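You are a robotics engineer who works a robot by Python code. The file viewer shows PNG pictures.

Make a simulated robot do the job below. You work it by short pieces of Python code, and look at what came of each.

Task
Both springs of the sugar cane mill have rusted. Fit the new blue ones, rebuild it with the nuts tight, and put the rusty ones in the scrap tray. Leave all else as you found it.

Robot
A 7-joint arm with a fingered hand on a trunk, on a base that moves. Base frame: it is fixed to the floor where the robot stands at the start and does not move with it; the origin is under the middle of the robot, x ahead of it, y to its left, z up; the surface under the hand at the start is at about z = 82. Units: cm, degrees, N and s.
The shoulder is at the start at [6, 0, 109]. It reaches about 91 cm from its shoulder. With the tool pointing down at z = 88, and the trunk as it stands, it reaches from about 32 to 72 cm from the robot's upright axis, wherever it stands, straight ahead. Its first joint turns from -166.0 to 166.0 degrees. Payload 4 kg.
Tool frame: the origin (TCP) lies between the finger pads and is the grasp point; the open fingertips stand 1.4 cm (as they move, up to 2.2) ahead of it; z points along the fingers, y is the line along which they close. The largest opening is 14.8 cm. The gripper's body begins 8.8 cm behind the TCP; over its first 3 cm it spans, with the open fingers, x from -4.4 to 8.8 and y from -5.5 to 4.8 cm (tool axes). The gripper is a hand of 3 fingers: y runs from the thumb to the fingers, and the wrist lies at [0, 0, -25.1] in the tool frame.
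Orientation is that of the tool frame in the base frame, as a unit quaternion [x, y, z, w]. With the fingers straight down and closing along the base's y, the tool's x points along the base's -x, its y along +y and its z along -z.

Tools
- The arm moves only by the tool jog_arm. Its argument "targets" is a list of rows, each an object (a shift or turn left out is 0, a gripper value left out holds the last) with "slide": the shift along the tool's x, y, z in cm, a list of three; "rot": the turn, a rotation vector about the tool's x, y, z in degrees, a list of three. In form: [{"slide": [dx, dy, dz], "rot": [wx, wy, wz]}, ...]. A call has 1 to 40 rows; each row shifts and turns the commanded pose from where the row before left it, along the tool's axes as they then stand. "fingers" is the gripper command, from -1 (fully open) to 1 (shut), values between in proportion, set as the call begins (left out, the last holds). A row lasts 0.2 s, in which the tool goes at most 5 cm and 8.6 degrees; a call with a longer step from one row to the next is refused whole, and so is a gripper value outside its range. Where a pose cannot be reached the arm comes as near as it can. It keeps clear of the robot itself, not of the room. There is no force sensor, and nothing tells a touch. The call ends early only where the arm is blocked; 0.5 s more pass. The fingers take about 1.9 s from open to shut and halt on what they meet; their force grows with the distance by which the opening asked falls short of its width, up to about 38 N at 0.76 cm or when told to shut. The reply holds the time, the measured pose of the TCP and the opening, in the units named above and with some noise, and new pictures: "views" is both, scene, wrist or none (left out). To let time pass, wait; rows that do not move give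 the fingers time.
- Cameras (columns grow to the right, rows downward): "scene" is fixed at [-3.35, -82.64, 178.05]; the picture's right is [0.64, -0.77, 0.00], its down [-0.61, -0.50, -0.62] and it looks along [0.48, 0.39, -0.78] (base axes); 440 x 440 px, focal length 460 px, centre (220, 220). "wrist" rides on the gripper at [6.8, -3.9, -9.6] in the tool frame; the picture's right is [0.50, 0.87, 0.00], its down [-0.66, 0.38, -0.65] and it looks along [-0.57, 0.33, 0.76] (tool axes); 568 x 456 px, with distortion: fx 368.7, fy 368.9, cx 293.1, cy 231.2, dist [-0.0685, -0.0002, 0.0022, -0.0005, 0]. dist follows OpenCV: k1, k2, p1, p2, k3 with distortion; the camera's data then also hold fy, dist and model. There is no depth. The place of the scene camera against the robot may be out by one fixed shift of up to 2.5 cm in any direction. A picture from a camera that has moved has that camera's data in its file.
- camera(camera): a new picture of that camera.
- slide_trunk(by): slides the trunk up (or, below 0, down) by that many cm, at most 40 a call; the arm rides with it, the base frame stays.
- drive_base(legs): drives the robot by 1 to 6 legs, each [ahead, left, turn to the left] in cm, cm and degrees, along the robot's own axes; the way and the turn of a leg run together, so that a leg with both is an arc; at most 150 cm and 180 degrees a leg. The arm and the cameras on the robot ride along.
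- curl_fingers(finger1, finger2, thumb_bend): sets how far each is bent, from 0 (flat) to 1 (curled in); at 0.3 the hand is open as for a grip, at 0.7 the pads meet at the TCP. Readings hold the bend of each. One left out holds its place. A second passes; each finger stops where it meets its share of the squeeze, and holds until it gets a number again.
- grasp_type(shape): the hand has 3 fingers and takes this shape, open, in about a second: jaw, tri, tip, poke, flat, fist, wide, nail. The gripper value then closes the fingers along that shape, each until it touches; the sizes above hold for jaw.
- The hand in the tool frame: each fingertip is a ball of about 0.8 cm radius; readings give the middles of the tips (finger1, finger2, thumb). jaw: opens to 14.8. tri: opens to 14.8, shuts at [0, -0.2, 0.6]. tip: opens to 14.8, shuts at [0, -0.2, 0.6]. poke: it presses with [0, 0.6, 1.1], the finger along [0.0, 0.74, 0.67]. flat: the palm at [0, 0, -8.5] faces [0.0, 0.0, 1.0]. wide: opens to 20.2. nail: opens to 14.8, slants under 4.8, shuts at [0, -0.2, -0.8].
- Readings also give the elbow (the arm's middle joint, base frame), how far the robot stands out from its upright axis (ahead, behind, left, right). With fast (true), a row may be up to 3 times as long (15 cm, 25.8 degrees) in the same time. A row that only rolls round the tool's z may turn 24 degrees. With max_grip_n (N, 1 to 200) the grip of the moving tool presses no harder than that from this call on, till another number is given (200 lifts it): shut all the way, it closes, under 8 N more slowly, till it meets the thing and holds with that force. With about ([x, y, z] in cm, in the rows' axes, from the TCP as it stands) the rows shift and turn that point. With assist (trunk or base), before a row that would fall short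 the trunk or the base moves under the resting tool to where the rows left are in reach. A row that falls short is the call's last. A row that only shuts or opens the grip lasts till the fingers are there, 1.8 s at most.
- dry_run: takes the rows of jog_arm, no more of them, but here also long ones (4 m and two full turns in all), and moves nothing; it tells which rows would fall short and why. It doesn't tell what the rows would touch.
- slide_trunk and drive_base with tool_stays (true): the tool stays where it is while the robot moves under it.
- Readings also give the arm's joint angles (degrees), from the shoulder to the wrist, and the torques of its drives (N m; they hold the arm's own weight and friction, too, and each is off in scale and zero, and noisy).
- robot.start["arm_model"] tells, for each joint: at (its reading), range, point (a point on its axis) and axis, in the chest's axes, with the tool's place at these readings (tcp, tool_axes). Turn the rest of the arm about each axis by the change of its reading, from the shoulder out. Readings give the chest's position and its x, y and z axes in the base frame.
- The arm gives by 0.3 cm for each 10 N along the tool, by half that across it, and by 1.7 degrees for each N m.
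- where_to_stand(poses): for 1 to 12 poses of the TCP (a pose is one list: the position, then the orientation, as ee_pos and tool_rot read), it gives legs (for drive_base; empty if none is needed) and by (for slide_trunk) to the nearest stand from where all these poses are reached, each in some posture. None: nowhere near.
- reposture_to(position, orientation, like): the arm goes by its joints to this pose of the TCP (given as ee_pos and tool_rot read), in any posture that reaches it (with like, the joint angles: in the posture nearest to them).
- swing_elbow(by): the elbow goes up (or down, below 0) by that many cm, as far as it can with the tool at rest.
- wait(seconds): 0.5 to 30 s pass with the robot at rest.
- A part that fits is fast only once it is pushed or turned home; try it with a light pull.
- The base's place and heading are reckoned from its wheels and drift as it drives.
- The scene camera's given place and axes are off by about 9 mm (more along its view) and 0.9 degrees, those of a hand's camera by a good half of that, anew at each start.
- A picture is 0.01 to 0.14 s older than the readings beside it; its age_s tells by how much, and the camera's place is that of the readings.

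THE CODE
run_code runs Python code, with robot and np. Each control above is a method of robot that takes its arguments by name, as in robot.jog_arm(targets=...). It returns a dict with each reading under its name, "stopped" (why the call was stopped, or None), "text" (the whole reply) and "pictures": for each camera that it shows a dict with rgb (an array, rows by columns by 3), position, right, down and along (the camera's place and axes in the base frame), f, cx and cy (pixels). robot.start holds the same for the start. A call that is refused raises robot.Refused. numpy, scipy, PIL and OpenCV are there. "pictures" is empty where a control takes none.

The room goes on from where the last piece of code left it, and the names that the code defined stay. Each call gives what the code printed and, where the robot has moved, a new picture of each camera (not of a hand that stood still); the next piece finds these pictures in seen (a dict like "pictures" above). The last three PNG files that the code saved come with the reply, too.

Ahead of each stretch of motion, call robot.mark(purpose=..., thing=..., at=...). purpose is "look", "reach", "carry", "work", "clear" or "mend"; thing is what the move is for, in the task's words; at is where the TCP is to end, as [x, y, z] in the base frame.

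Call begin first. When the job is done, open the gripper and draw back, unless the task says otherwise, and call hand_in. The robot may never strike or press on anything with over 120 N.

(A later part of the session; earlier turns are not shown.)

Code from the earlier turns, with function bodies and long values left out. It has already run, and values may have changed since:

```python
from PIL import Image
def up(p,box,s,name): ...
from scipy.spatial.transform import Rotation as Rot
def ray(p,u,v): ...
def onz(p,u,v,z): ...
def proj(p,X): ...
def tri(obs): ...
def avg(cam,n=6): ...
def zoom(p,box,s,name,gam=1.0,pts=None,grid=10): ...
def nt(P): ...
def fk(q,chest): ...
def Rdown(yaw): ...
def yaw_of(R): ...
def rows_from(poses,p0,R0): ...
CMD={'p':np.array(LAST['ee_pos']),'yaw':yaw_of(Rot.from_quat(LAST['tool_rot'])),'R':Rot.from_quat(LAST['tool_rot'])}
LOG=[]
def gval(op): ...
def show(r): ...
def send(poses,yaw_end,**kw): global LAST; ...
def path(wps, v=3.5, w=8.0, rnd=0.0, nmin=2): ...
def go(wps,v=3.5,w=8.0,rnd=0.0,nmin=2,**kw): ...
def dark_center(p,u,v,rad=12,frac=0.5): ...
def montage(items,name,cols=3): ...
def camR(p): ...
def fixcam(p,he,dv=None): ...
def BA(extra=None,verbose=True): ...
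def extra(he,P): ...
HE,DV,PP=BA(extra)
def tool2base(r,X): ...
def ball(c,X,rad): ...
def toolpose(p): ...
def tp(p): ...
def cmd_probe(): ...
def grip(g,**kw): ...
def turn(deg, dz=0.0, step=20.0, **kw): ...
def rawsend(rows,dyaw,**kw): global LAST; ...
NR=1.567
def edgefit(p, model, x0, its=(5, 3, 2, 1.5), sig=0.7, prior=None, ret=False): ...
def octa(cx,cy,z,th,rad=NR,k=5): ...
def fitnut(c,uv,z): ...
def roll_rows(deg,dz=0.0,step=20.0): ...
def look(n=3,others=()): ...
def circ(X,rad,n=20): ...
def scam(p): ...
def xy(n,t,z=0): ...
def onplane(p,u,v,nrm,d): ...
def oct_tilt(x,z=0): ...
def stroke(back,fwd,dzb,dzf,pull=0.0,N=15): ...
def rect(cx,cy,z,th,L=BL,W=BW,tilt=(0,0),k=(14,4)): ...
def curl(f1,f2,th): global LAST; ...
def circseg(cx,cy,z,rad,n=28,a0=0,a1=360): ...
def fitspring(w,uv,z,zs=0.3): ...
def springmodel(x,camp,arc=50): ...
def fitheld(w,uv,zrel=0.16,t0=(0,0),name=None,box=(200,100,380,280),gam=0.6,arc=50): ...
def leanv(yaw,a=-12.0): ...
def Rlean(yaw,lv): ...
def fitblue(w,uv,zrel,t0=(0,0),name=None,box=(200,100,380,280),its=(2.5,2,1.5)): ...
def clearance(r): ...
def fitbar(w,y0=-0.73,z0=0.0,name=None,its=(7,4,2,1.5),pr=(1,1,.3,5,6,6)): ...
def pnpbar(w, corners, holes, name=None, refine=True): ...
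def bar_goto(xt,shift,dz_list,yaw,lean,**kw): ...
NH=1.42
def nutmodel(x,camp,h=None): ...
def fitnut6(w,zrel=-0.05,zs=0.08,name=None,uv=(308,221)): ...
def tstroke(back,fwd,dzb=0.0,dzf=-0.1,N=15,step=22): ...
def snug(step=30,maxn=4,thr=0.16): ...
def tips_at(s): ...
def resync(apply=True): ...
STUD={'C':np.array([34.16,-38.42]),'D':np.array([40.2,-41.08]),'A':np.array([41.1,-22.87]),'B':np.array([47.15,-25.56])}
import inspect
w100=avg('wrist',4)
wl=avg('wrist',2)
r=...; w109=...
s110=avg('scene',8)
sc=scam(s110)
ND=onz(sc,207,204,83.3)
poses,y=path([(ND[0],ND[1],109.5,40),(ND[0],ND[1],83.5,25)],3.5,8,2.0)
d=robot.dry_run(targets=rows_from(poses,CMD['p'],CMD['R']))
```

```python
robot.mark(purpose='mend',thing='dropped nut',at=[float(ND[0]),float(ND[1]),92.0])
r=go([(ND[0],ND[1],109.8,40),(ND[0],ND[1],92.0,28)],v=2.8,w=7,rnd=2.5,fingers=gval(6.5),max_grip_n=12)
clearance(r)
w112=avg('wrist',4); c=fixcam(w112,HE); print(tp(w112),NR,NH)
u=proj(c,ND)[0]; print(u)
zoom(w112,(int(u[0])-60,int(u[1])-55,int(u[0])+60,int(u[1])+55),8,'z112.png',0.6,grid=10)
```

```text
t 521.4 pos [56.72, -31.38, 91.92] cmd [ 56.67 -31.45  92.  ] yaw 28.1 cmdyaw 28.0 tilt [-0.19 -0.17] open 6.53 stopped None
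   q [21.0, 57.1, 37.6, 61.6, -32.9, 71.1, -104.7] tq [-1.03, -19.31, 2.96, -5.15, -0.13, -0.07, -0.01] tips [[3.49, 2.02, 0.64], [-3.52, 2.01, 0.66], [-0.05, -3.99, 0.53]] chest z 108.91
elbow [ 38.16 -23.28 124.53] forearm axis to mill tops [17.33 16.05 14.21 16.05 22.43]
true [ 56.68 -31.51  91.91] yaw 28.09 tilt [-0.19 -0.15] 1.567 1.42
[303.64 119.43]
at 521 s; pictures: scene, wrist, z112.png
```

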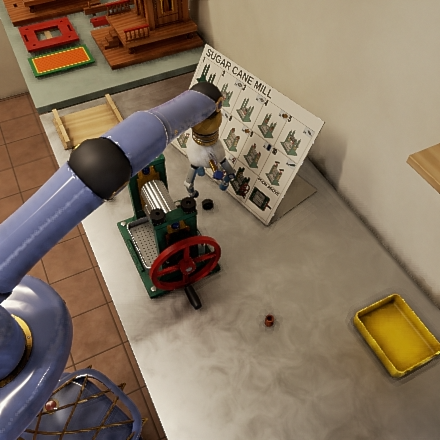

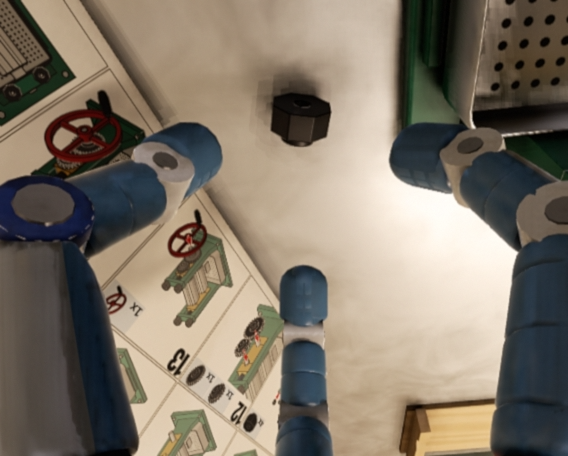

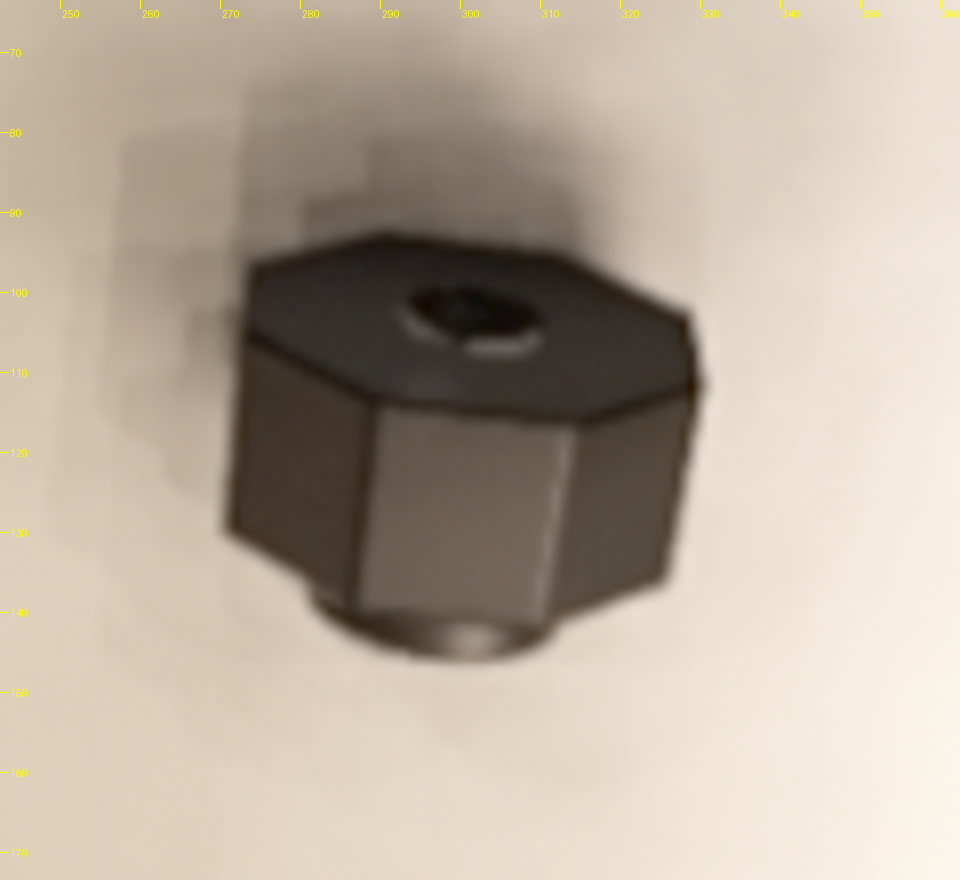

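```python
from scipy.optimize import least_squares
AF=NR*np.cos(np.radians(22.5))
def rimV(x):
    a=np.array([np.cos(np.radians(x[3])),np.sin(np.radians(x[3])),0]); b=np.array([a[1],-a[0],0]); C=np.array(x[:3])
    V=np.array([C+NR*(np.cos(np.radians(22.5+45*i))*b+np.sin(np.radians(22.5+45*i))*np.array([0,0,1])) for i in range(8)])
    return V,V+NH*a,a,b
obs=np.array([[273.3,105.3],[289.3,113.3],[314.7,116.5],[330,111.5],[328.5,102.5],[313,95.5],[290.5,92.7],[273.8,97]])
obs2=np.array([[270.7,129.8],[286.3,139.5],[311,141.8],[326,136]])
def f(x):
    V,V2,a,b=rimV(x); return np.r_[(proj(c,V)-obs).ravel(),(proj(c,V2[:4])-obs2).ravel()]
so=least_squares(f,[ND[0],ND[1],83.3,60]); print(so.x,nt(so.x[:3]),np.round(so.fun,1))
def f2(x): return f([x[0],x[1],81.85+AF,x[2]])
so2=least_squares(f2,[ND[0],ND[1],60]); print(so2.x,np.round(so2.fun,1))
# IK clearance
def ik(P,R,q0,chest,q3=None):
    def g(q):
        p,Rm,_=fk(q,chest); e=np.r_[p-P,30*(Rot.from_matrix(Rm)*R.inv()).as_rotvec()]
        return np.r_[e,0.3*(q[2]-q3)] if q3 is not None else np.r_[e,0.002*(q-q0)]
    return least_squares(g,q0).x
ch=np.array(r['chest position']); q0=np.array(r['joint angles'])
Tops=[xy(n,t,106.45) for n in (46.75,53.35,54.9) for t in (-21.5,-20)]+[xy(n,t,104.43) for n in (45.3,54.8) for t in (-2.7,-6.3)]+[xy(53.35,-4.5,105.6),xy(46.75,-4.5,105.6)]+[xy(50,-13,100)]
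for dz in (0,6):
  for q3 in (0,20,38,55,70):
    for P in (np.array([56.9,-31,84.6]),np.array([58,-29.5,83.5])):
        q=ik(P,Rdown(70),q0,ch+[0,0,dz],q3); p,Rm,pts=fk(q,ch+[0,0,dz]); e,wr=pts[3],pts[5]
        L=np.linspace(0,1,60)[:,None]*(wr-e)+e
        dd=np.array([np.linalg.norm(L-t,axis=1).min() for t in Tops])
        print(dz,q3,np.round(q),nt(e),'min %.1f'%dd.min(),dd.argmin())
print(fk(q0,ch)[2][3],r['elbow'])
```

```text
[ 56.4  -32.08  82.85  52.  ] [64.54 -6.7  82.85] [ 0.  -0.4  0.5  0.1 -0.5 -0.4  0.1 -0.3 -0.  -0.1 -0.8 -0.6  0.1 -0.2  0.6 -0.6  0.6  1.1  0.6  0.3 -0.8  0.5 -0.5  0.6]
[ 56.31 -32.24  51.98] [-0.7 -0.6  0.2  0.1 -0.1 -0.4  0.8 -0.4  0.6 -0.4 -0.5 -1.  -0.1 -0.7  0.  -1.1 -0.2  1.5  0.3  1.  -0.5  1.2  0.1  1.2]
0 0 [   3.   58.    0.   63.    0.   58. -163.] [ 37.02 -15.97 123.48] min 9.2 9
0 0 [   1.   62.   -0.   59.    0.   60. -161.] [ 37.44 -14.96 121.77] min 8.1 10
0 20 [  13.   60.   20.   63.  -20.   60. -152.] [ 38.52 -19.89 122.85] min 9.3 9
0 20 [  11.   63.   20.   59.  -20.   61. -151.] [ 38.94 -18.63 121.15] min 8.2 9
0 38 [  21.   64.   38.   63.  -38.   64. -144.] [ 39.83 -23.29 121.12] min 9.3 9
0 38 [  19.   67.   38.   59.  -39.   65. -143.] [ 40.22 -21.79 119.48] min 8.2 9
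0 55 [  28.   70.   55.   63.  -55.   71. -137.] [ 40.96 -26.17 118.34] min 8.6 3
0 55 [  25.   73.   55.   59.  -56.   72. -137.] [ 41.27 -24.41 116.85] min 8.0 9
0 70 [  32.   78.   70.   63.  -70.   78. -133.] [ 41.74 -28.1  114.94] min 6.6 3
0 70 [  28.   80.   70.   59.  -71.   79. -133.] [ 41.96 -26.12 113.71] min 6.0 1
6 0 [   3.   65.    0.   62.    0.   53. -163.] [ 38.31 -15.48 126.12] min 9.7 9
6 0 [   1.   68.   -0.   57.    0.   55. -161.] [ 38.57 -14.5  124.24] min 8.7 10
6 20 [  13.   66.   20.   62.  -22.   55. -151.] [ 39.81 -19.59 125.42] min 9.8 9
6 20 [  11.   69.   20.   57.  -23.   57. -151.] [ 40.04 -18.28 123.57] min 8.8 9
6 38 [  21.   70.   38.   62.  -42.   60. -142.] [ 40.98 -23.14 123.53] min 9.8 9
6 38 [  18.   73.   38.   57.  -42.   61. -142.] [ 41.17 -21.53 121.79] min 8.7 9
6 55 [  28.   77.   55.   62.  -60.   67. -136.] [ 41.82 -26.08 120.56] min 9.6 9
6 55 [  24.   79.   55.   57.  -60.   68. -136.] [ 41.94 -24.16 119.06] min 8.4 9
6 70 [  31.   84.   70.   62.  -75.   75. -132.] [ 42.22 -27.99 117.03] min 7.6 3
6 70 [  28.   86.   70.   57.  -76.   75. -133.] [ 42.28 -25.85 115.87] min 7.4 3
[ 25.59 -36.58 124.79] [25.58, -36.66, 124.53]
at 521 s; pictures: none, as the robot has not moved
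```

```python
s113=avg('scene',4); sc=scam(s113); sc0=scam(s110)
F1=onz(sc0,168,140,81.85);F2=onz(sc0,266.5,224,81.85); e=(F2-F1)/np.linalg.norm(F2-F1); nn=np.array([-e[1],e[0],0]); nn*=np.sign(nn[0])
def g(x):
    up=x[0]*(np.sin(x[1])*nn+np.cos(x[1])*np.array([0,0,1])); return np.r_[proj(sc0,F1+up)[0]-[206.5,44.5],proj(sc0,F2+up)[0]-[312,111]]
so=least_squares(g,[25,0.3]); print('sheet height',so.x[0],'lean',np.degrees(so.x[1]),so.fun)
P,R=toolpose(w112)
def ray(c,u,v):
    X=onz(c,u,v,80.0); d=X-c['position']; return c['position'],d/np.linalg.norm(d)
for uv,az in [((45,203),30),((162,158),30),((0,215),30),((470,143),270),((566,208),270)]:
    o,d=ray(c,*uv); o=R.inv().apply(o-P); d=R.inv().apply(d); nrm=np.array([-np.sin(np.radians(az)),np.cos(np.radians(az)),0]); off=1.0*np.sign(o@nrm)
    t=(off-o@nrm)/(d@nrm); X=o+t*d; print(uv,X,'r',np.hypot(*(X-off*nrm)[:2]))
A0=np.array([56.33,-32.2,0]); aa=np.array([np.cos(np.radians(52)),np.sin(np.radians(52)),0])
for s in (-2,1.5):
    ball=A0+s*aa; T=ball-3.5*np.array([np.cos(np.radians(222)),np.sin(np.radians(222)),0]); print(T,nt(T),'to sheet foot',(F1-T)[:2]@nn[:2])
```

```text
sheet height 30.524406476500165 lean 26.478752507526337 [-6.25 -4.76  8.21  6.69]
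Traceback (most recent call last):
  File "code2", line 13, in onz
    o,d=ray(p,u,v); return o+d*(z-o[2])/d[2]
        ~~~^^^^^^^
  File "code136", line 8, in ray
    X=onz(c,u,v,80.0); d=X-c['position']; return c['position'],d/np.linalg.norm(d)
  File "code2", line 13, in onz
    o,d=ray(p,u,v); return o+d*(z-o[2])/d[2]
        ~~~^^^^^^^
  File "code136", line 8, in ray
    X=onz(c,u,v,80.0); d=X-c['position']; return c['position'],d/np.linalg.norm(d)
RecursionError: maximum recursion depth exceeded
at 521 s; pictures: none, as the robot has not moved
```

```python
import linecache
src=''.join(linecache.getlines('code2'))
exec(src[src.index('def ray('):src.index('def onz(')])
P,R=toolpose(w112)
for uv,az in [((45,203),30),((162,158),30),((0,215),30),((470,143),270),((566,208),270)]:
    o,d=ray(c,*uv); o=R.inv().apply(o-P); d=R.inv().apply(d); nrm=np.array([-np.sin(np.radians(az)),np.cos(np.radians(az)),0]); off=1.0*np.sign(o@nrm)
    t=(off-o@nrm)/(d@nrm); X=o+t*d; print(uv,X,'r',np.hypot(*(X-off*nrm)[:2]))
A0=np.array([56.33,-32.2,0]); aa=np.array([np.cos(np.radians(52)),np.sin(np.radians(52)),0])
for s in (-2,1.5):
    ball=A0+s*aa; T=ball-3.5*np.array([np.cos(np.radians(222)),np.sin(np.radians(222)),0]); print(T,nt(T),'to sheet foot',(F1-T)[:2]@nn[:2])
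def gs(x):
    up=x[0]*(np.sin(x[1])*nn+np.cos(x[1])*np.array([0,0,1]))+x[2]*e; return np.r_[proj(sc0,F1+up)[0]-[206.5,44.5],proj(sc0,F2+up)[0]-[312,111]]
print(nn,e,F1,F2)
for uv in [(164,122),(290,283)]: X=onz(c,*uv,81.85); print('sheet foot from wrist',X,nt(X))
so=least_squares(gs,[25,0.3,0]); print(so.x,np.degrees(so.x[1]),so.fun)
```

```text
(45, 203) [-25.3  -15.76  20.1 ] r 29.794095724651804
(162, 158) [-8.22 -5.9  11.76] r 10.069693951411383
(0, 215) [-42.98 -25.97  30.99] r 50.207273987845646
(470, 143) [ 1.   18.76 23.01] r 18.761588749924357
(566, 208) [ 1.   36.4  24.49] r 36.39539017054563
[ 57.7  -31.43   0.  ] [65.47 -5.59  0.  ] to sheet foot 7.029666968517593
[ 59.85 -28.68   0.  ] [66.33 -2.19  0.  ] to sheet foot 5.358333572081418
[ 0.99 -0.16  0.  ] [-0.16 -0.99  0.  ] [69.19 -5.28 81.85] [ 62.26 -46.82  81.85]
sheet foot from wrist [ 63.79 -34.97  81.85] [72.47 -6.37 81.85]
sheet foot from wrist [ 64.89 -19.68  81.85] [67.32  8.07 81.85]
[29.76  0.93 -9.81] 53.538918421192925 [ 0.49 -0.76 -0.42  0.65]
at 521 s; pictures: none, as the robot has not moved
```

```python
for uv,az in [((45,203),270),((162,158),270),((0,215),270),((470,143),30),((566,208),30)]:
    o,d=ray(c,*uv); o=R.inv().apply(o-P); d=R.inv().apply(d); nrm=np.array([-np.sin(np.radians(az)),np.cos(np.radians(az)),0]); off=1.0*np.sign(o@nrm)
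    t=(off-o@nrm)/(d@nrm); X=o+t*d; print(uv,X,'r',np.hypot(*(X-off*nrm)[:2]))
zoom(s110,(160,30,330,230),6,'z113.png',0.8,grid=10)
zoom(w112,(0,0,300,456),2.5,'z113b.png',0.8,grid=20)
```

```text
(45, 203) [ 1.   -6.32 -4.36] r 6.324963727424114
(162, 158) [ 1.   -4.9  -1.48] r 4.903510967737514
(0, 215) [ 1.   -6.77 -4.99] r 6.766169496949501
(470, 143) [ 5.17  1.83 -0.97] r 5.387546199980174
(566, 208) [ 5.77  2.18 -4.2 ] r 6.084655094959925
at 521 s; pictures: z113.png, z113b.png
```

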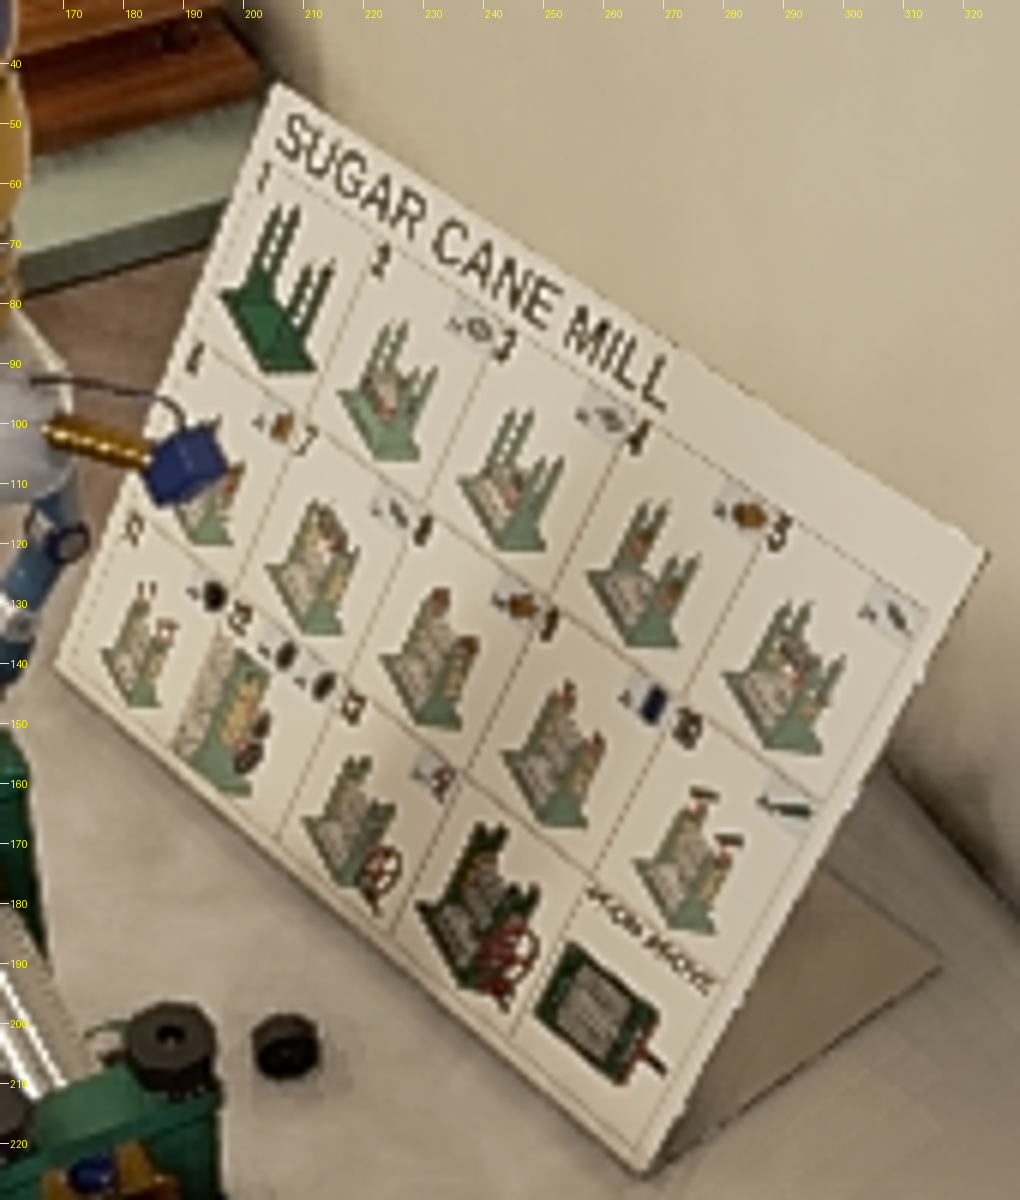

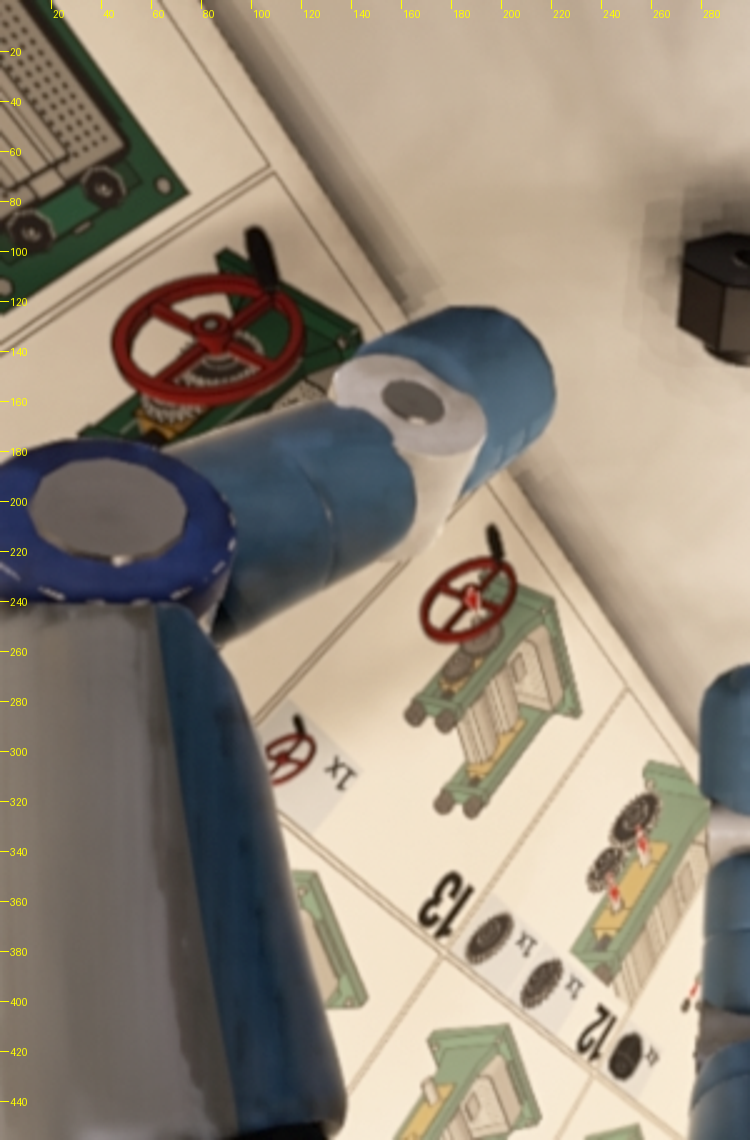

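```python
so=least_squares(lambda x:np.r_[proj(sc0,F1+x[0]*(np.sin(x[1])*nn+[0,0,np.cos(x[1])]))[0]-[205.5,43.5],proj(sc0,F2+x[0]*(np.sin(x[1])*nn+[0,0,np.cos(x[1])]))[0]-[324,121.5]],[25,.3]); print('lean',np.degrees(so.x[1]),so.fun)
resync()
YP=72.0; tip1=np.array([2.92,1.69,0.6])
def tcp_for(s,h,tip=None):
    tip=tip1 if tip is None else tip
    ball=A0+s*aa+[0,0,81.85+h]; return ball-Rdown(YP).apply(tip)
T0=tcp_for(-1.8,1.85); print(T0,nt(T0))
if np.degrees(so.x[1])>20:
    robot.mark(purpose='mend',thing='dropped nut',at=[float(v) for v in T0])
    r=go([(T0[0],T0[1],87.5,YP),(T0[0],T0[1],T0[2],YP)],v=1.5,w=7,rnd=1.0,fingers=gval(5.2))
    clearance(r)
    w114=avg('wrist',3); c=fixcam(w114,HE); print(tp(w114))
    V,V2,_,_=rimV([A0[0],A0[1],81.85+AF,52.0])
    zoom(w114,(200,100,460,330),4,'z114.png',0.6,pts=proj(c,np.r_[V,V2[:4]]),grid=20)
```

```text
lean 31.172173167764623 [ 0.01  0.45 -0.1  -0.46]
robot command [ 56.64 -31.47  91.99] mine [ 56.67 -31.45  92.  ] rot diff [ 0.  0. -0.]
[ 57.73 -31.36  84.3 ] [65.47 -5.51 84.3 ]
t 523.8 pos [57.9, -31.38, 84.35] cmd [ 57.73 -31.36  84.3 ] yaw 72.0 cmdyaw 72.0 tilt [-0.09 -0.07] open 5.11 stopped None
   q [21.7, 67.1, 41.7, 59.0, -41.7, 67.2, -145.7] tq [0.11, -21.14, 3.47, -4.44, -0.13, -0.09, 0.03] tips [[3.03, 1.66, 0.7], [-2.85, 1.76, 0.57], [-0.01, -3.4, 0.65]] chest z 108.91
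elbow [ 40.19 -23.25 119.39] forearm axis to mill tops [13.61 10.61  9.53 10.69 17.31]
true [ 57.97 -31.51  84.31] yaw 71.94 tilt [-0.08 -0.02]
at 524 s; pictures: scene, wrist, z114.png
```

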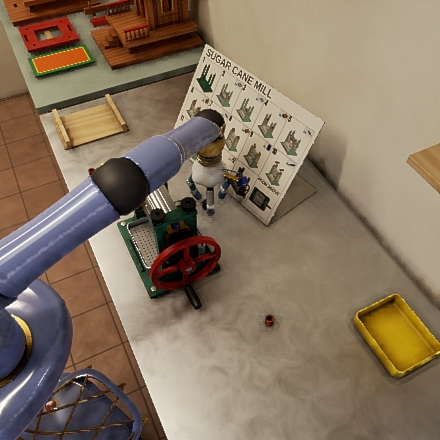

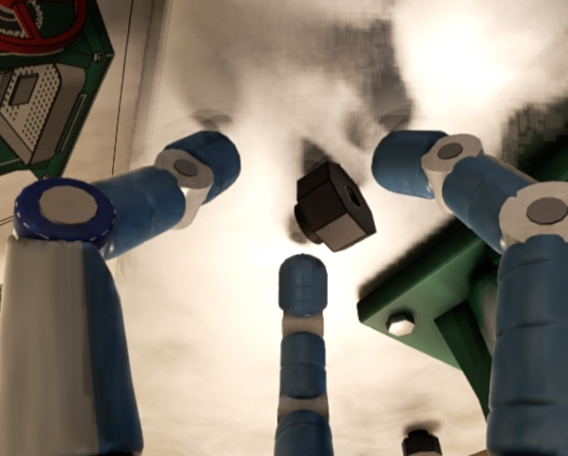

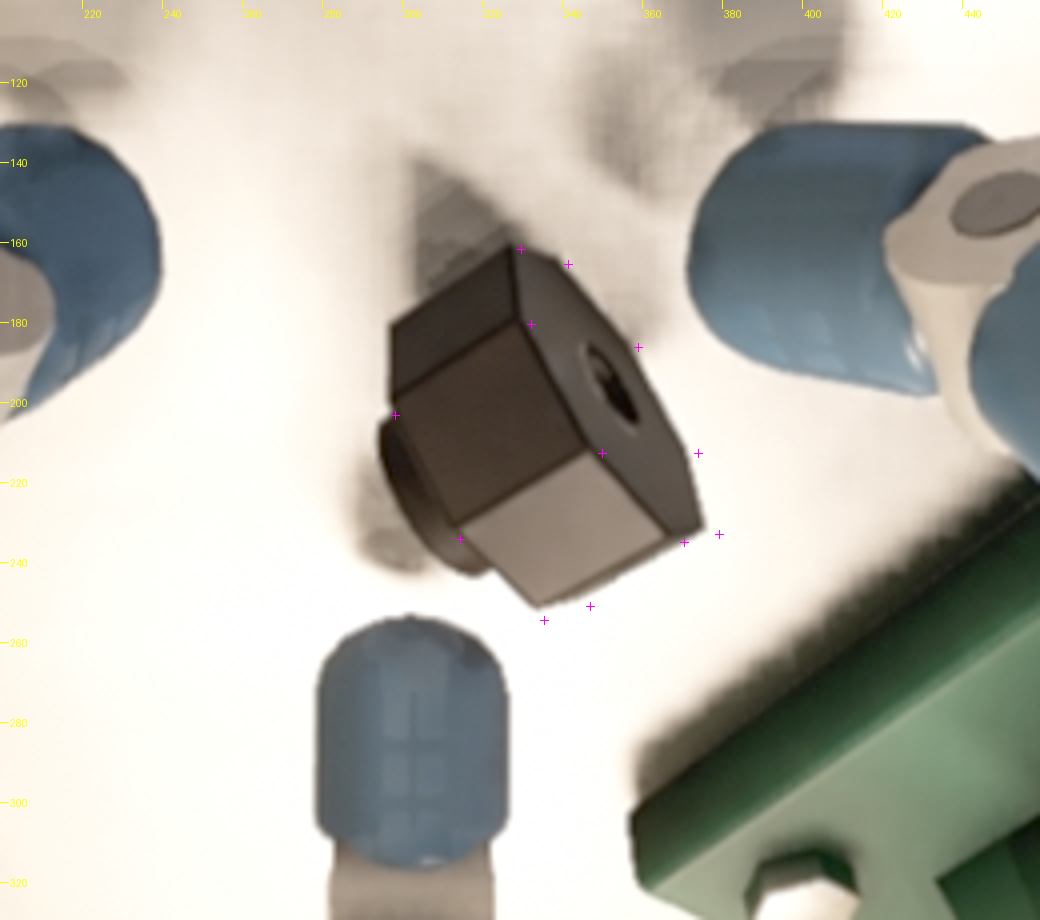

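```python
resync()
p0=CMD['p'].copy()
wp=[(*(p0+(s+1.8)*aa+[0,0,h-1.85]),YP) for s,h in [(-0.05,2.8),(0.95,3.05),(2.35,3.15)]]
robot.mark(purpose='mend',thing='dropped nut',at=[float(v) for v in wp[-1][:3]])
r=go(wp,v=0.7,rnd=0.4)
w115=avg('wrist',3); c=fixcam(w115,HE); print(tp(w115))
zoom(w115,(200,100,460,330),4,'z115.png',0.6,grid=20)
```

```text
robot command [ 57.76 -31.31  84.34] mine [ 57.73 -31.36  84.3 ] rot diff [-0.   -0.01 -0.02]
t 525.8 pos [60.33, -28.0, 85.71] cmd [ 60.31 -28.04  85.64] yaw 71.9 cmdyaw 72.0 tilt [-0.09 -0.07] open 5.11 stopped None
   q [14.9, 70.7, 41.6, 47.0, -41.0, 73.2, -146.6] tq [-0.17, -21.34, 3.02, -4.32, -0.15, -0.1, 0.01] tips [[3.03, 1.66, 0.7], [-2.85, 1.76, 0.57], [-0.01, -3.4, 0.65]] chest z 108.91
true [ 60.36 -28.17  85.48] yaw 71.90 tilt [-0.06 -0.03]
at 526 s; pictures: scene, wrist, z115.png
```

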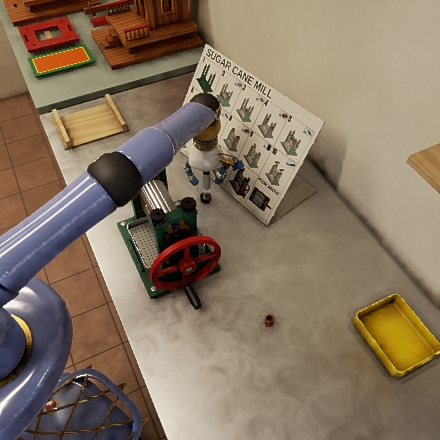

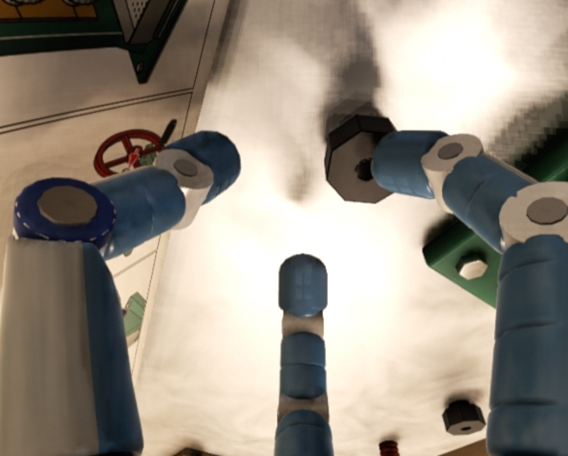

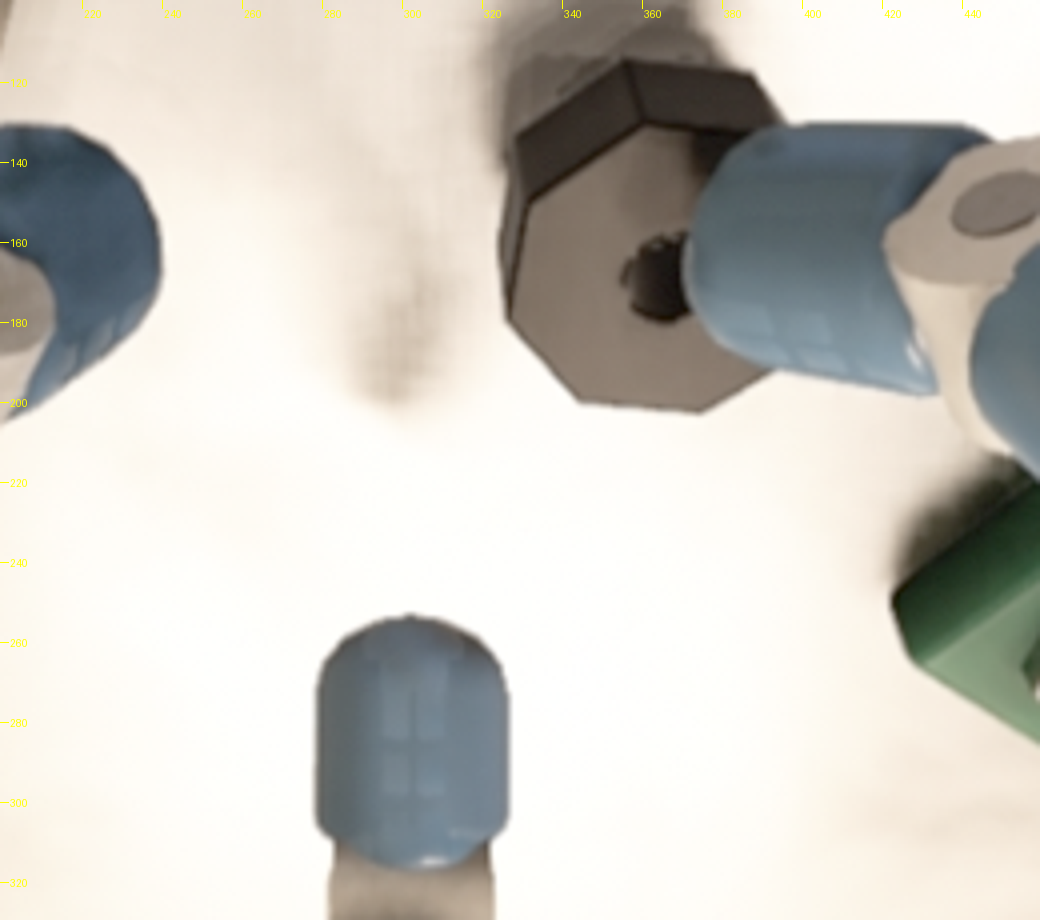

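```python
P,R=toolpose(w115)
Vp=np.array([[331.3,150],[360,130.5],[327,179],[344.5,200],[374.5,202.3]])
X=np.array([onz(c,*u,83.82) for u in Vp]); print(X)
def ff(x):
    a=np.arctan2(X[:,1]-x[1],X[:,0]-x[0]); k=np.round((np.degrees(a)-x[2])/45); aa_=np.radians(x[2]+45*k)
    return (X[:,:2]-x[:2]-x[3]*np.c_[np.cos(aa_),np.sin(aa_)]).ravel()
c0=onz(c,366,169,83.82)
best=min((least_squares(ff,[c0[0],c0[1],th,NR]) for th in (0,15,30)),key=lambda s:s.cost); print(best.x,best.fun,c0, 'rel',best.x[:2]-P[:2])
print(fitnut(c,(366,169),83.82)[:3])
resync()
```

```text
[[ 59.93 -30.18  83.82]
 [ 59.2  -31.08  83.82]
 [ 59.76 -29.02  83.82]
 [ 58.87 -28.27  83.82]
 [ 57.72 -28.41  83.82]]
[ 58.45 -29.75 -15.99   1.52] [ 0.01 -0.01  0.01  0.   -0.03 -0.01 -0.    0.02  0.01  0.  ] [ 58.52 -29.73  83.82] rel [-1.91 -1.58]
(array([ 58.33, -29.56,  83.54,  28.12]), array([368.32, 169.87]), np.float64(0.1294418806884633))
robot command [ 60.32 -28.06  85.63] mine [ 60.31 -28.04  85.64] rot diff [ 0.02 -0.02 -0.02]
at 526 s; pictures: scene, wrist
```

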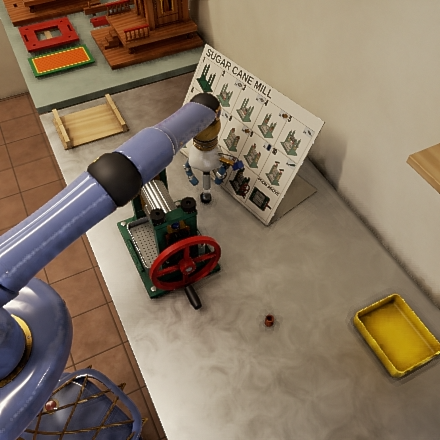

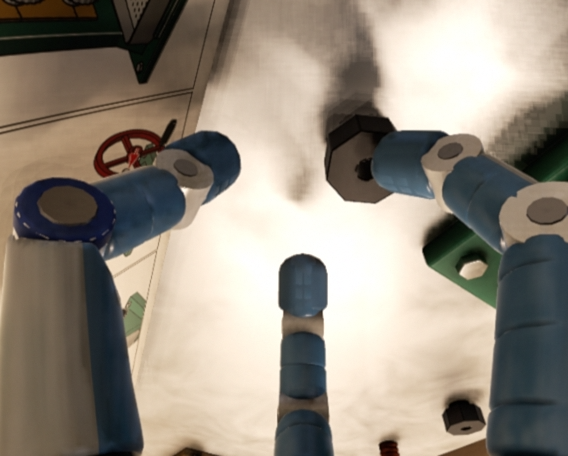

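```python
robot.mark(purpose='mend',thing='dropped nut',at=[58.35,-29.57,83.6])
r=go([(58.35,-29.57,85.75,54),(58.35,-29.57,83.6,51)],v=0.9,w=6,rnd=0.3)
clearance(r)
w116=look(3)
```

```text
t 527.5 pos [58.4, -29.67, 83.68] cmd [ 58.35 -29.57  83.6 ] yaw 51.1 cmdyaw 51.0 tilt [0. 0.] open 5.11 stopped None
   q [18.8, 67.8, 39.7, 57.4, -40.1, 66.6, -124.2] tq [-0.41, -21.01, 3.22, -4.64, -0.17, -0.03, -0.03] tips [[3.03, 1.66, 0.7], [-2.85, 1.76, 0.57], [-0.01, -3.4, 0.65]] chest z 108.87
elbow [ 40.44 -22.09 118.74] forearm axis to mill tops [12.33 10.54  8.17 11.12 17.58]
true [ 58.4  -29.72  83.7 ] yaw 51.06 tilt [ 0.1  -0.03]
  held/near nut [ 58.37 -29.66  83.81  28.5 ] px [307.25 226.56] err 0.25 n 35 rel [-0.03  0.06  0.11] ang-yaw 22.4
at 528 s; pictures: scene, wrist
```

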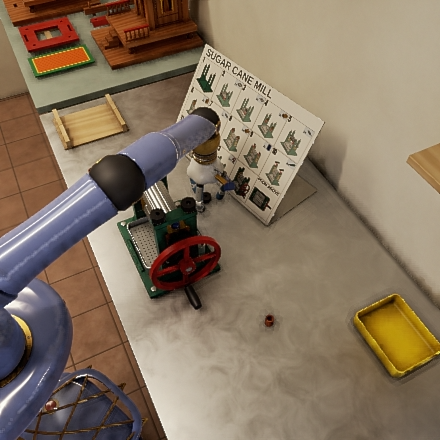

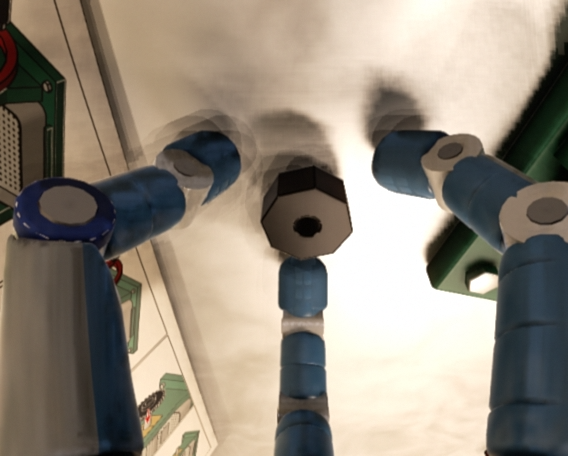

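```python
r=grip(1.0,max_grip_n=10)
wa=avg('wrist',3); xa,_=fitnut6(wa,zrel=0.12)
resync(); p=CMD['p'].copy()
robot.mark(purpose='carry',thing='nut',at=[float(STUD['B'][0]),float(STUD['B'][1]),107.1])
r=go([(p[0],p[1],p[2]+4.5,CMD['yaw'])],v=1.0)
wb=avg('wrist',3); xb,_=fitnut6(wb,zrel=0.12)
im=Image.new('RGB',(1200,600))
for i,w_ in enumerate((wa,wb)):
    zoom(w_,(230,130,380,280),4,'t.png',0.6,grid=10); im.paste(Image.open('t.png'),(600*i,0))
im.save('z117.png')
```

```text
t 529.0 pos [58.4, -29.68, 83.69] cmd [ 58.35 -29.57  83.6 ] yaw 51.1 cmdyaw 51.0 tilt [ 0.05 -0.1 ] open 2.72 stopped None
   q [18.8, 67.7, 39.7, 57.4, -40.1, 66.6, -124.3] tq [-0.3, -20.38, 3.38, -4.99, -0.12, 0.0, -0.01] tips [[1.94, 1.09, 0.43], [-1.89, 1.12, 0.59], [0.02, -1.92, 0.58]] chest z 108.87
nut top [ 58.37 -29.71  83.86] ang 27.4 tiltvec [ 0.72 -1.19] foot [ 58.41 -29.69  81.86] nt [65.42 -3.7  81.86] top in tool [ 0.    0.04 -0.15] err 0.21 n 53
robot command [ 58.36 -29.59  83.54] mine [ 58.35 -29.57  83.6 ] rot diff [-0.01 -0.    0.01]
t 530.7 pos [58.31, -29.59, 88.13] cmd [ 58.36 -29.59  88.04] yaw 51.1 cmdyaw 51.0 tilt [ 0.05 -0.1 ] open 2.66 stopped None
   q [19.0, 63.9, 40.7, 56.8, -38.4, 70.7, -125.1] tq [-0.61, -20.3, 3.16, -5.07, -0.15, 0.09, -0.01] tips [[1.94, 1.09, 0.43], [-1.9, 1.14, 0.61], [0.02, -1.92, 0.58]] chest z 108.87
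nut top [ 58.33 -29.62  88.17] ang 29.0 tiltvec [ 0.42 -1.18] foot [ 58.37 -29.6   86.17] nt [65.34 -3.64 86.17] top in tool [ 0.05  0.01 -0.15] err 0.15 n 50
at 531 s; pictures: scene, wrist, t.png, z117.png
```

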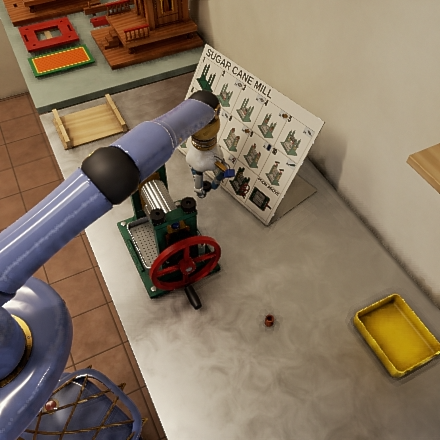

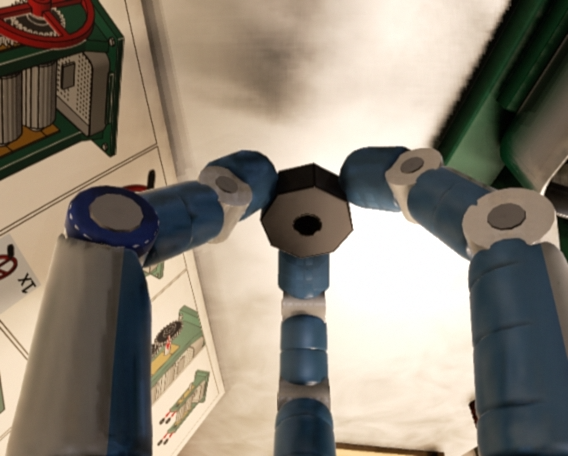

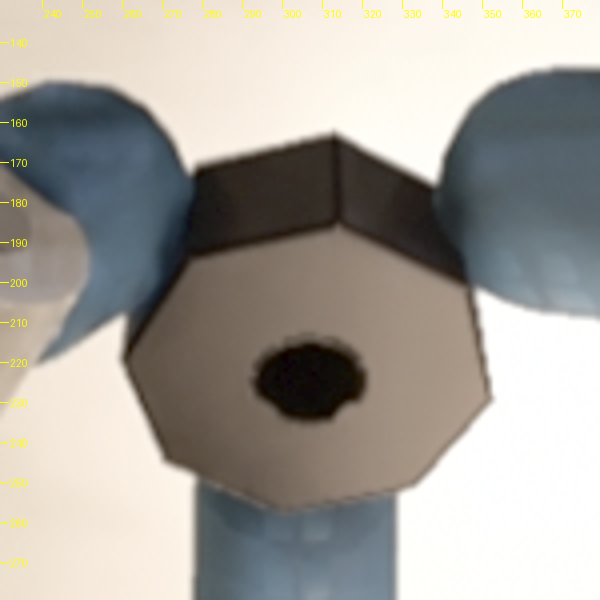

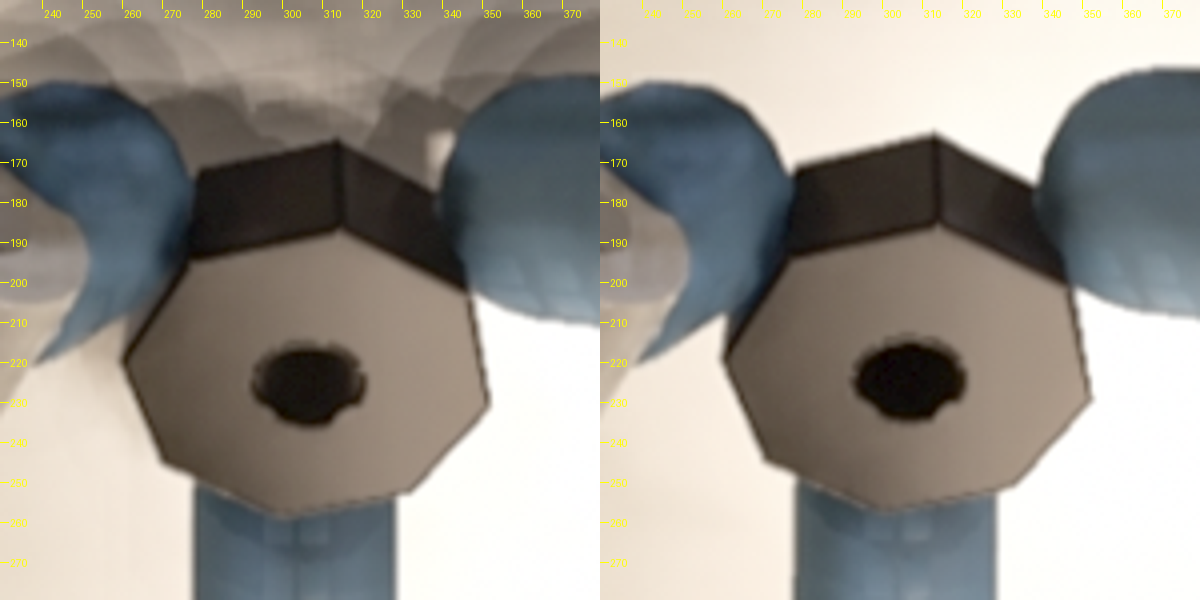

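```python
p=CMD['p'].copy(); S=STUD['B']
r=go([(p[0],p[1],110.3,70)],v=2.2,w=4)
wc=avg('wrist',2); xc,_=fitnut6(wc,zrel=0.12)
if 2.45<r['opening']<2.95 and np.hypot(xc[4],xc[5])<4:
    r=go([(S[0],S[1],110.3,74),(S[0],S[1],109.1,74)],v=1.6,w=4,rnd=0.6)
    w118=avg('wrist',4); x,foot=fitnut6(w118,zrel=0.12); print(tp(w118))
    c=fixcam(w118,HE); print('expected stud base px',proj(c,np.r_[S,104.43]))
    zoom(w118,(250,110,370,210),9,'z118.png',0.7,grid=10)
```

```text
t 533.6 pos [58.23, -29.47, 109.38] cmd [ 58.36 -29.59 110.3 ] yaw 69.1 cmdyaw 70.0 tilt [-0.12 -0.22] open 2.66 stopped None
   q [5.7, 63.4, 45.9, 11.8, -42.6, 108.3, -156.1] tq [-0.44, -21.3, 0.52, -3.8, -0.22, 0.0, 0.0] tips [[1.79, 1.07, 0.5], [-1.97, 0.97, 0.47], [0.02, -1.92, 0.58]] chest z 109.05
nut top [ 58.24 -29.59 109.56] ang 0.4 tiltvec [0.41 0.13] foot [ 58.23 -29.57 107.56] nt [ 65.21  -3.67 107.56] top in tool [ 0.   -0.05 -0.17] err 0.12 n 53
t 536.0 pos [46.98, -25.45, 108.21] cmd [ 47.15 -25.56 109.1 ] yaw 73.0 cmdyaw 74.0 tilt [ 0.04 -0.25] open 2.64 stopped None
   q [31.7, 35.6, 56.1, 78.7, -29.5, 80.9, -139.5] tq [-0.87, -13.88, 3.41, -5.54, -0.1, 0.11, 0.04] tips [[1.84, 0.98, 0.44], [-1.81, 0.83, 0.37], [0.02, -1.92, 0.58]] chest z 109.04
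nut top [ 47.3  -25.45 108.35] ang 5.5 tiltvec [0.69 0.36] foot [ 47.29 -25.43 106.35] nt [ 53.52  -4.27 106.35] top in tool [ 0.   -0.09 -0.13] err 0.17 n 52
true [ 47.21 -25.42 108.21] yaw 73.04 tilt [ 0.08 -0.25]
expected stud base px [[306.79 163.45]]
at 536 s; pictures: scene, wrist, z118.png
```

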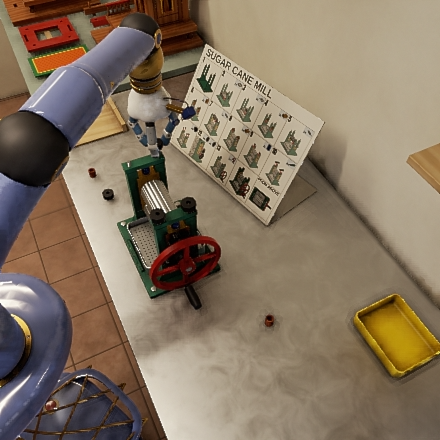

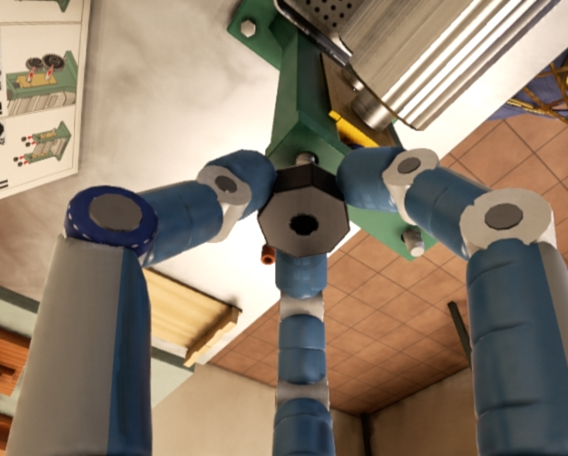

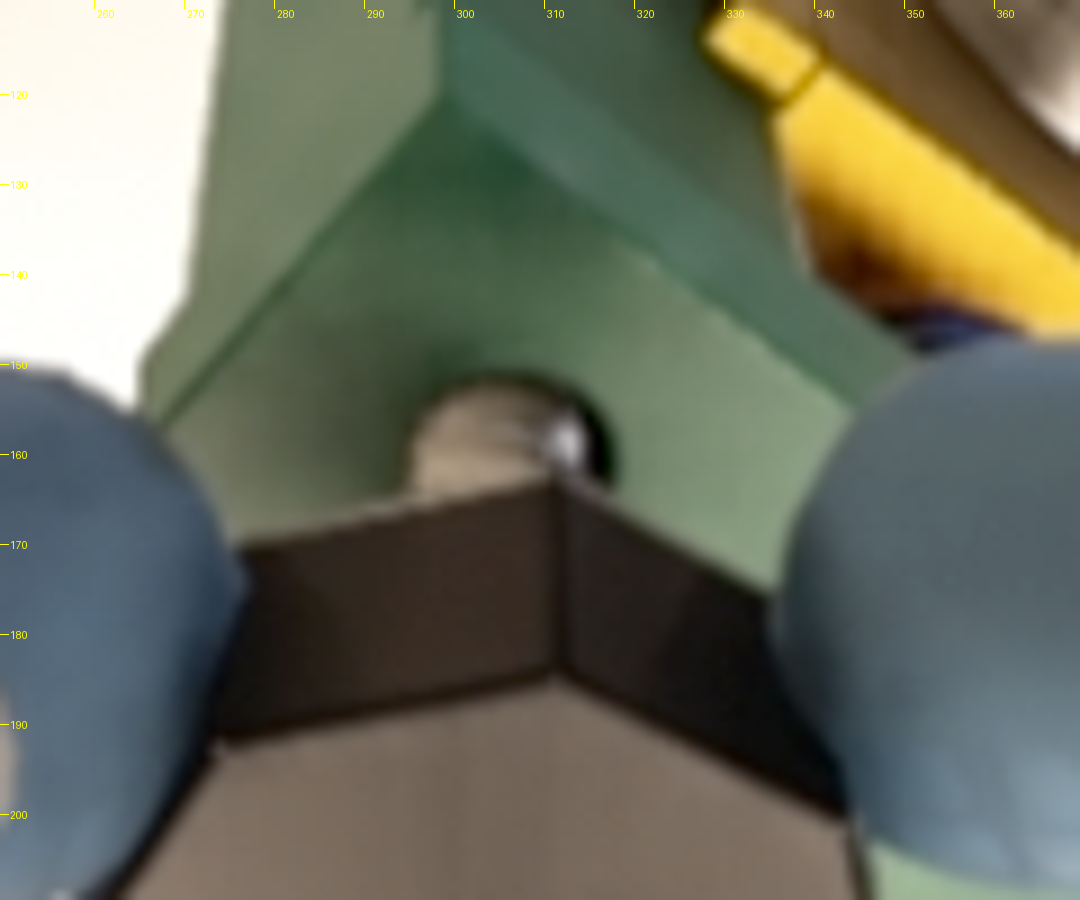

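```python
resync()
P,R=toolpose(w118); c=fixcam(w118,HE)
st=onz(c,305.3,160.9,104.43); print('stud',st,'foot',foot,'stud-P',st-P,'foot-P',foot-P)
c9=fixcam(w109,HE); P9,_=toolpose(w109); print('w109 stud top rel',onz(c9,307.5,165.3,105.6)-P9,'base rel',onz(c9,307.3,152,104.43)-P9,'cmd then (47.16,-25.56,109.2)',P9)
for i in range(2):
    w_=avg('wrist',4); c_=fixcam(w_,HE); P_,_=toolpose(w_); x_,f_=fitnut6(w_,zrel=0.13); print(P_,onz(c_,305.3,160.9,104.43)-f_)
```

```text
robot command [ 47.09 -25.31 108.17] mine [ 47.15 -25.56 109.1 ] rot diff [-0.02  0.   -0.75]
stud [ 47.24 -25.66 104.43] foot [ 47.29 -25.43 106.35] stud-P [ 0.03 -0.24 -3.78] foot-P [ 0.07 -0.01 -1.87]
w109 stud top rel [-0.1  -0.06 -3.73] base rel [-0.12 -0.04 -4.9 ] cmd then (47.16,-25.56,109.2) [ 47.1  -25.56 109.33]
nut top [ 47.3  -25.45 108.34] ang 5.3 tiltvec [0.68 0.52] foot [ 47.28 -25.42 106.34] nt [ 53.51  -4.27 106.34] top in tool [ 0.   -0.09 -0.12] err 0.24 n 53
[ 47.21 -25.42 108.21] [-0.04 -0.24 -1.91]
nut top [ 47.3  -25.45 108.34] ang 5.3 tiltvec [0.57 0.65] foot [ 47.28 -25.43 106.34] nt [ 53.51  -4.27 106.34] top in tool [-0.   -0.09 -0.12] err 0.20 n 53
[ 47.21 -25.42 108.21] [-0.04 -0.24 -1.91]
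at 536 s; pictures: scene, wrist
```

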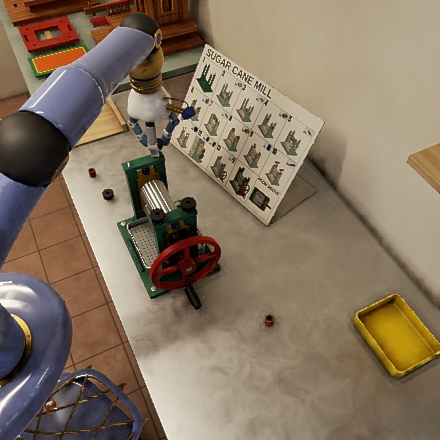

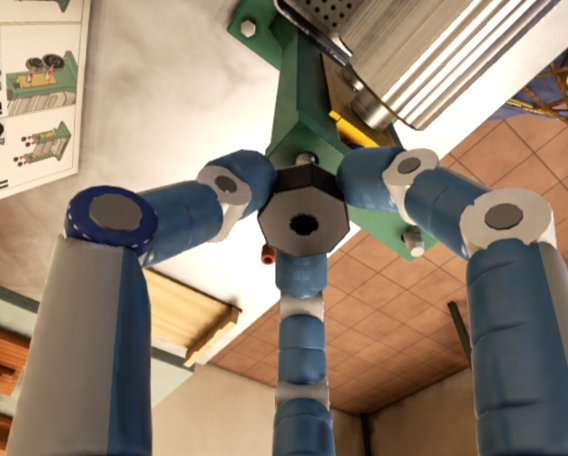

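```python
y0=CMD['yaw']
r=go([(47.04,-25.58,108.05,74),(47.04,-25.58,107.7,74),(47.04,-25.58,107.0,74)],v=0.25,w=2)
w119=avg('wrist',3); x,foot=fitnut6(w119,zrel=0.13,name='z119.png'); print(tp(w119))
```

```text
t 537.8 pos [46.92, -25.4, 107.03] cmd [ 47.04 -25.58 107.  ] yaw 73.9 cmdyaw 74.0 tilt [-0.02 -0.16] open 2.64 stopped None
   q [32.2, 36.0, 55.9, 80.2, -29.9, 79.2, -140.0] tq [-0.78, -14.21, 3.01, -5.24, -0.27, -0.07, 0.03] tips [[1.84, 0.98, 0.44], [-1.81, 0.83, 0.37], [0.02, -1.92, 0.58]] chest z 109.04
nut top [ 47.16 -25.88 107.39] ang 5.6 tiltvec [-1.71 -0.34] foot [ 47.17 -25.94 105.39] nt [ 53.62  -4.79 105.39] top in tool [ 0.14 -0.18 -0.32] err 0.25 n 51
true [ 47.02 -25.69 107.06] yaw 73.83 tilt [-0.01 -0.22]
at 538 s; pictures: scene, wrist, z119.png
```

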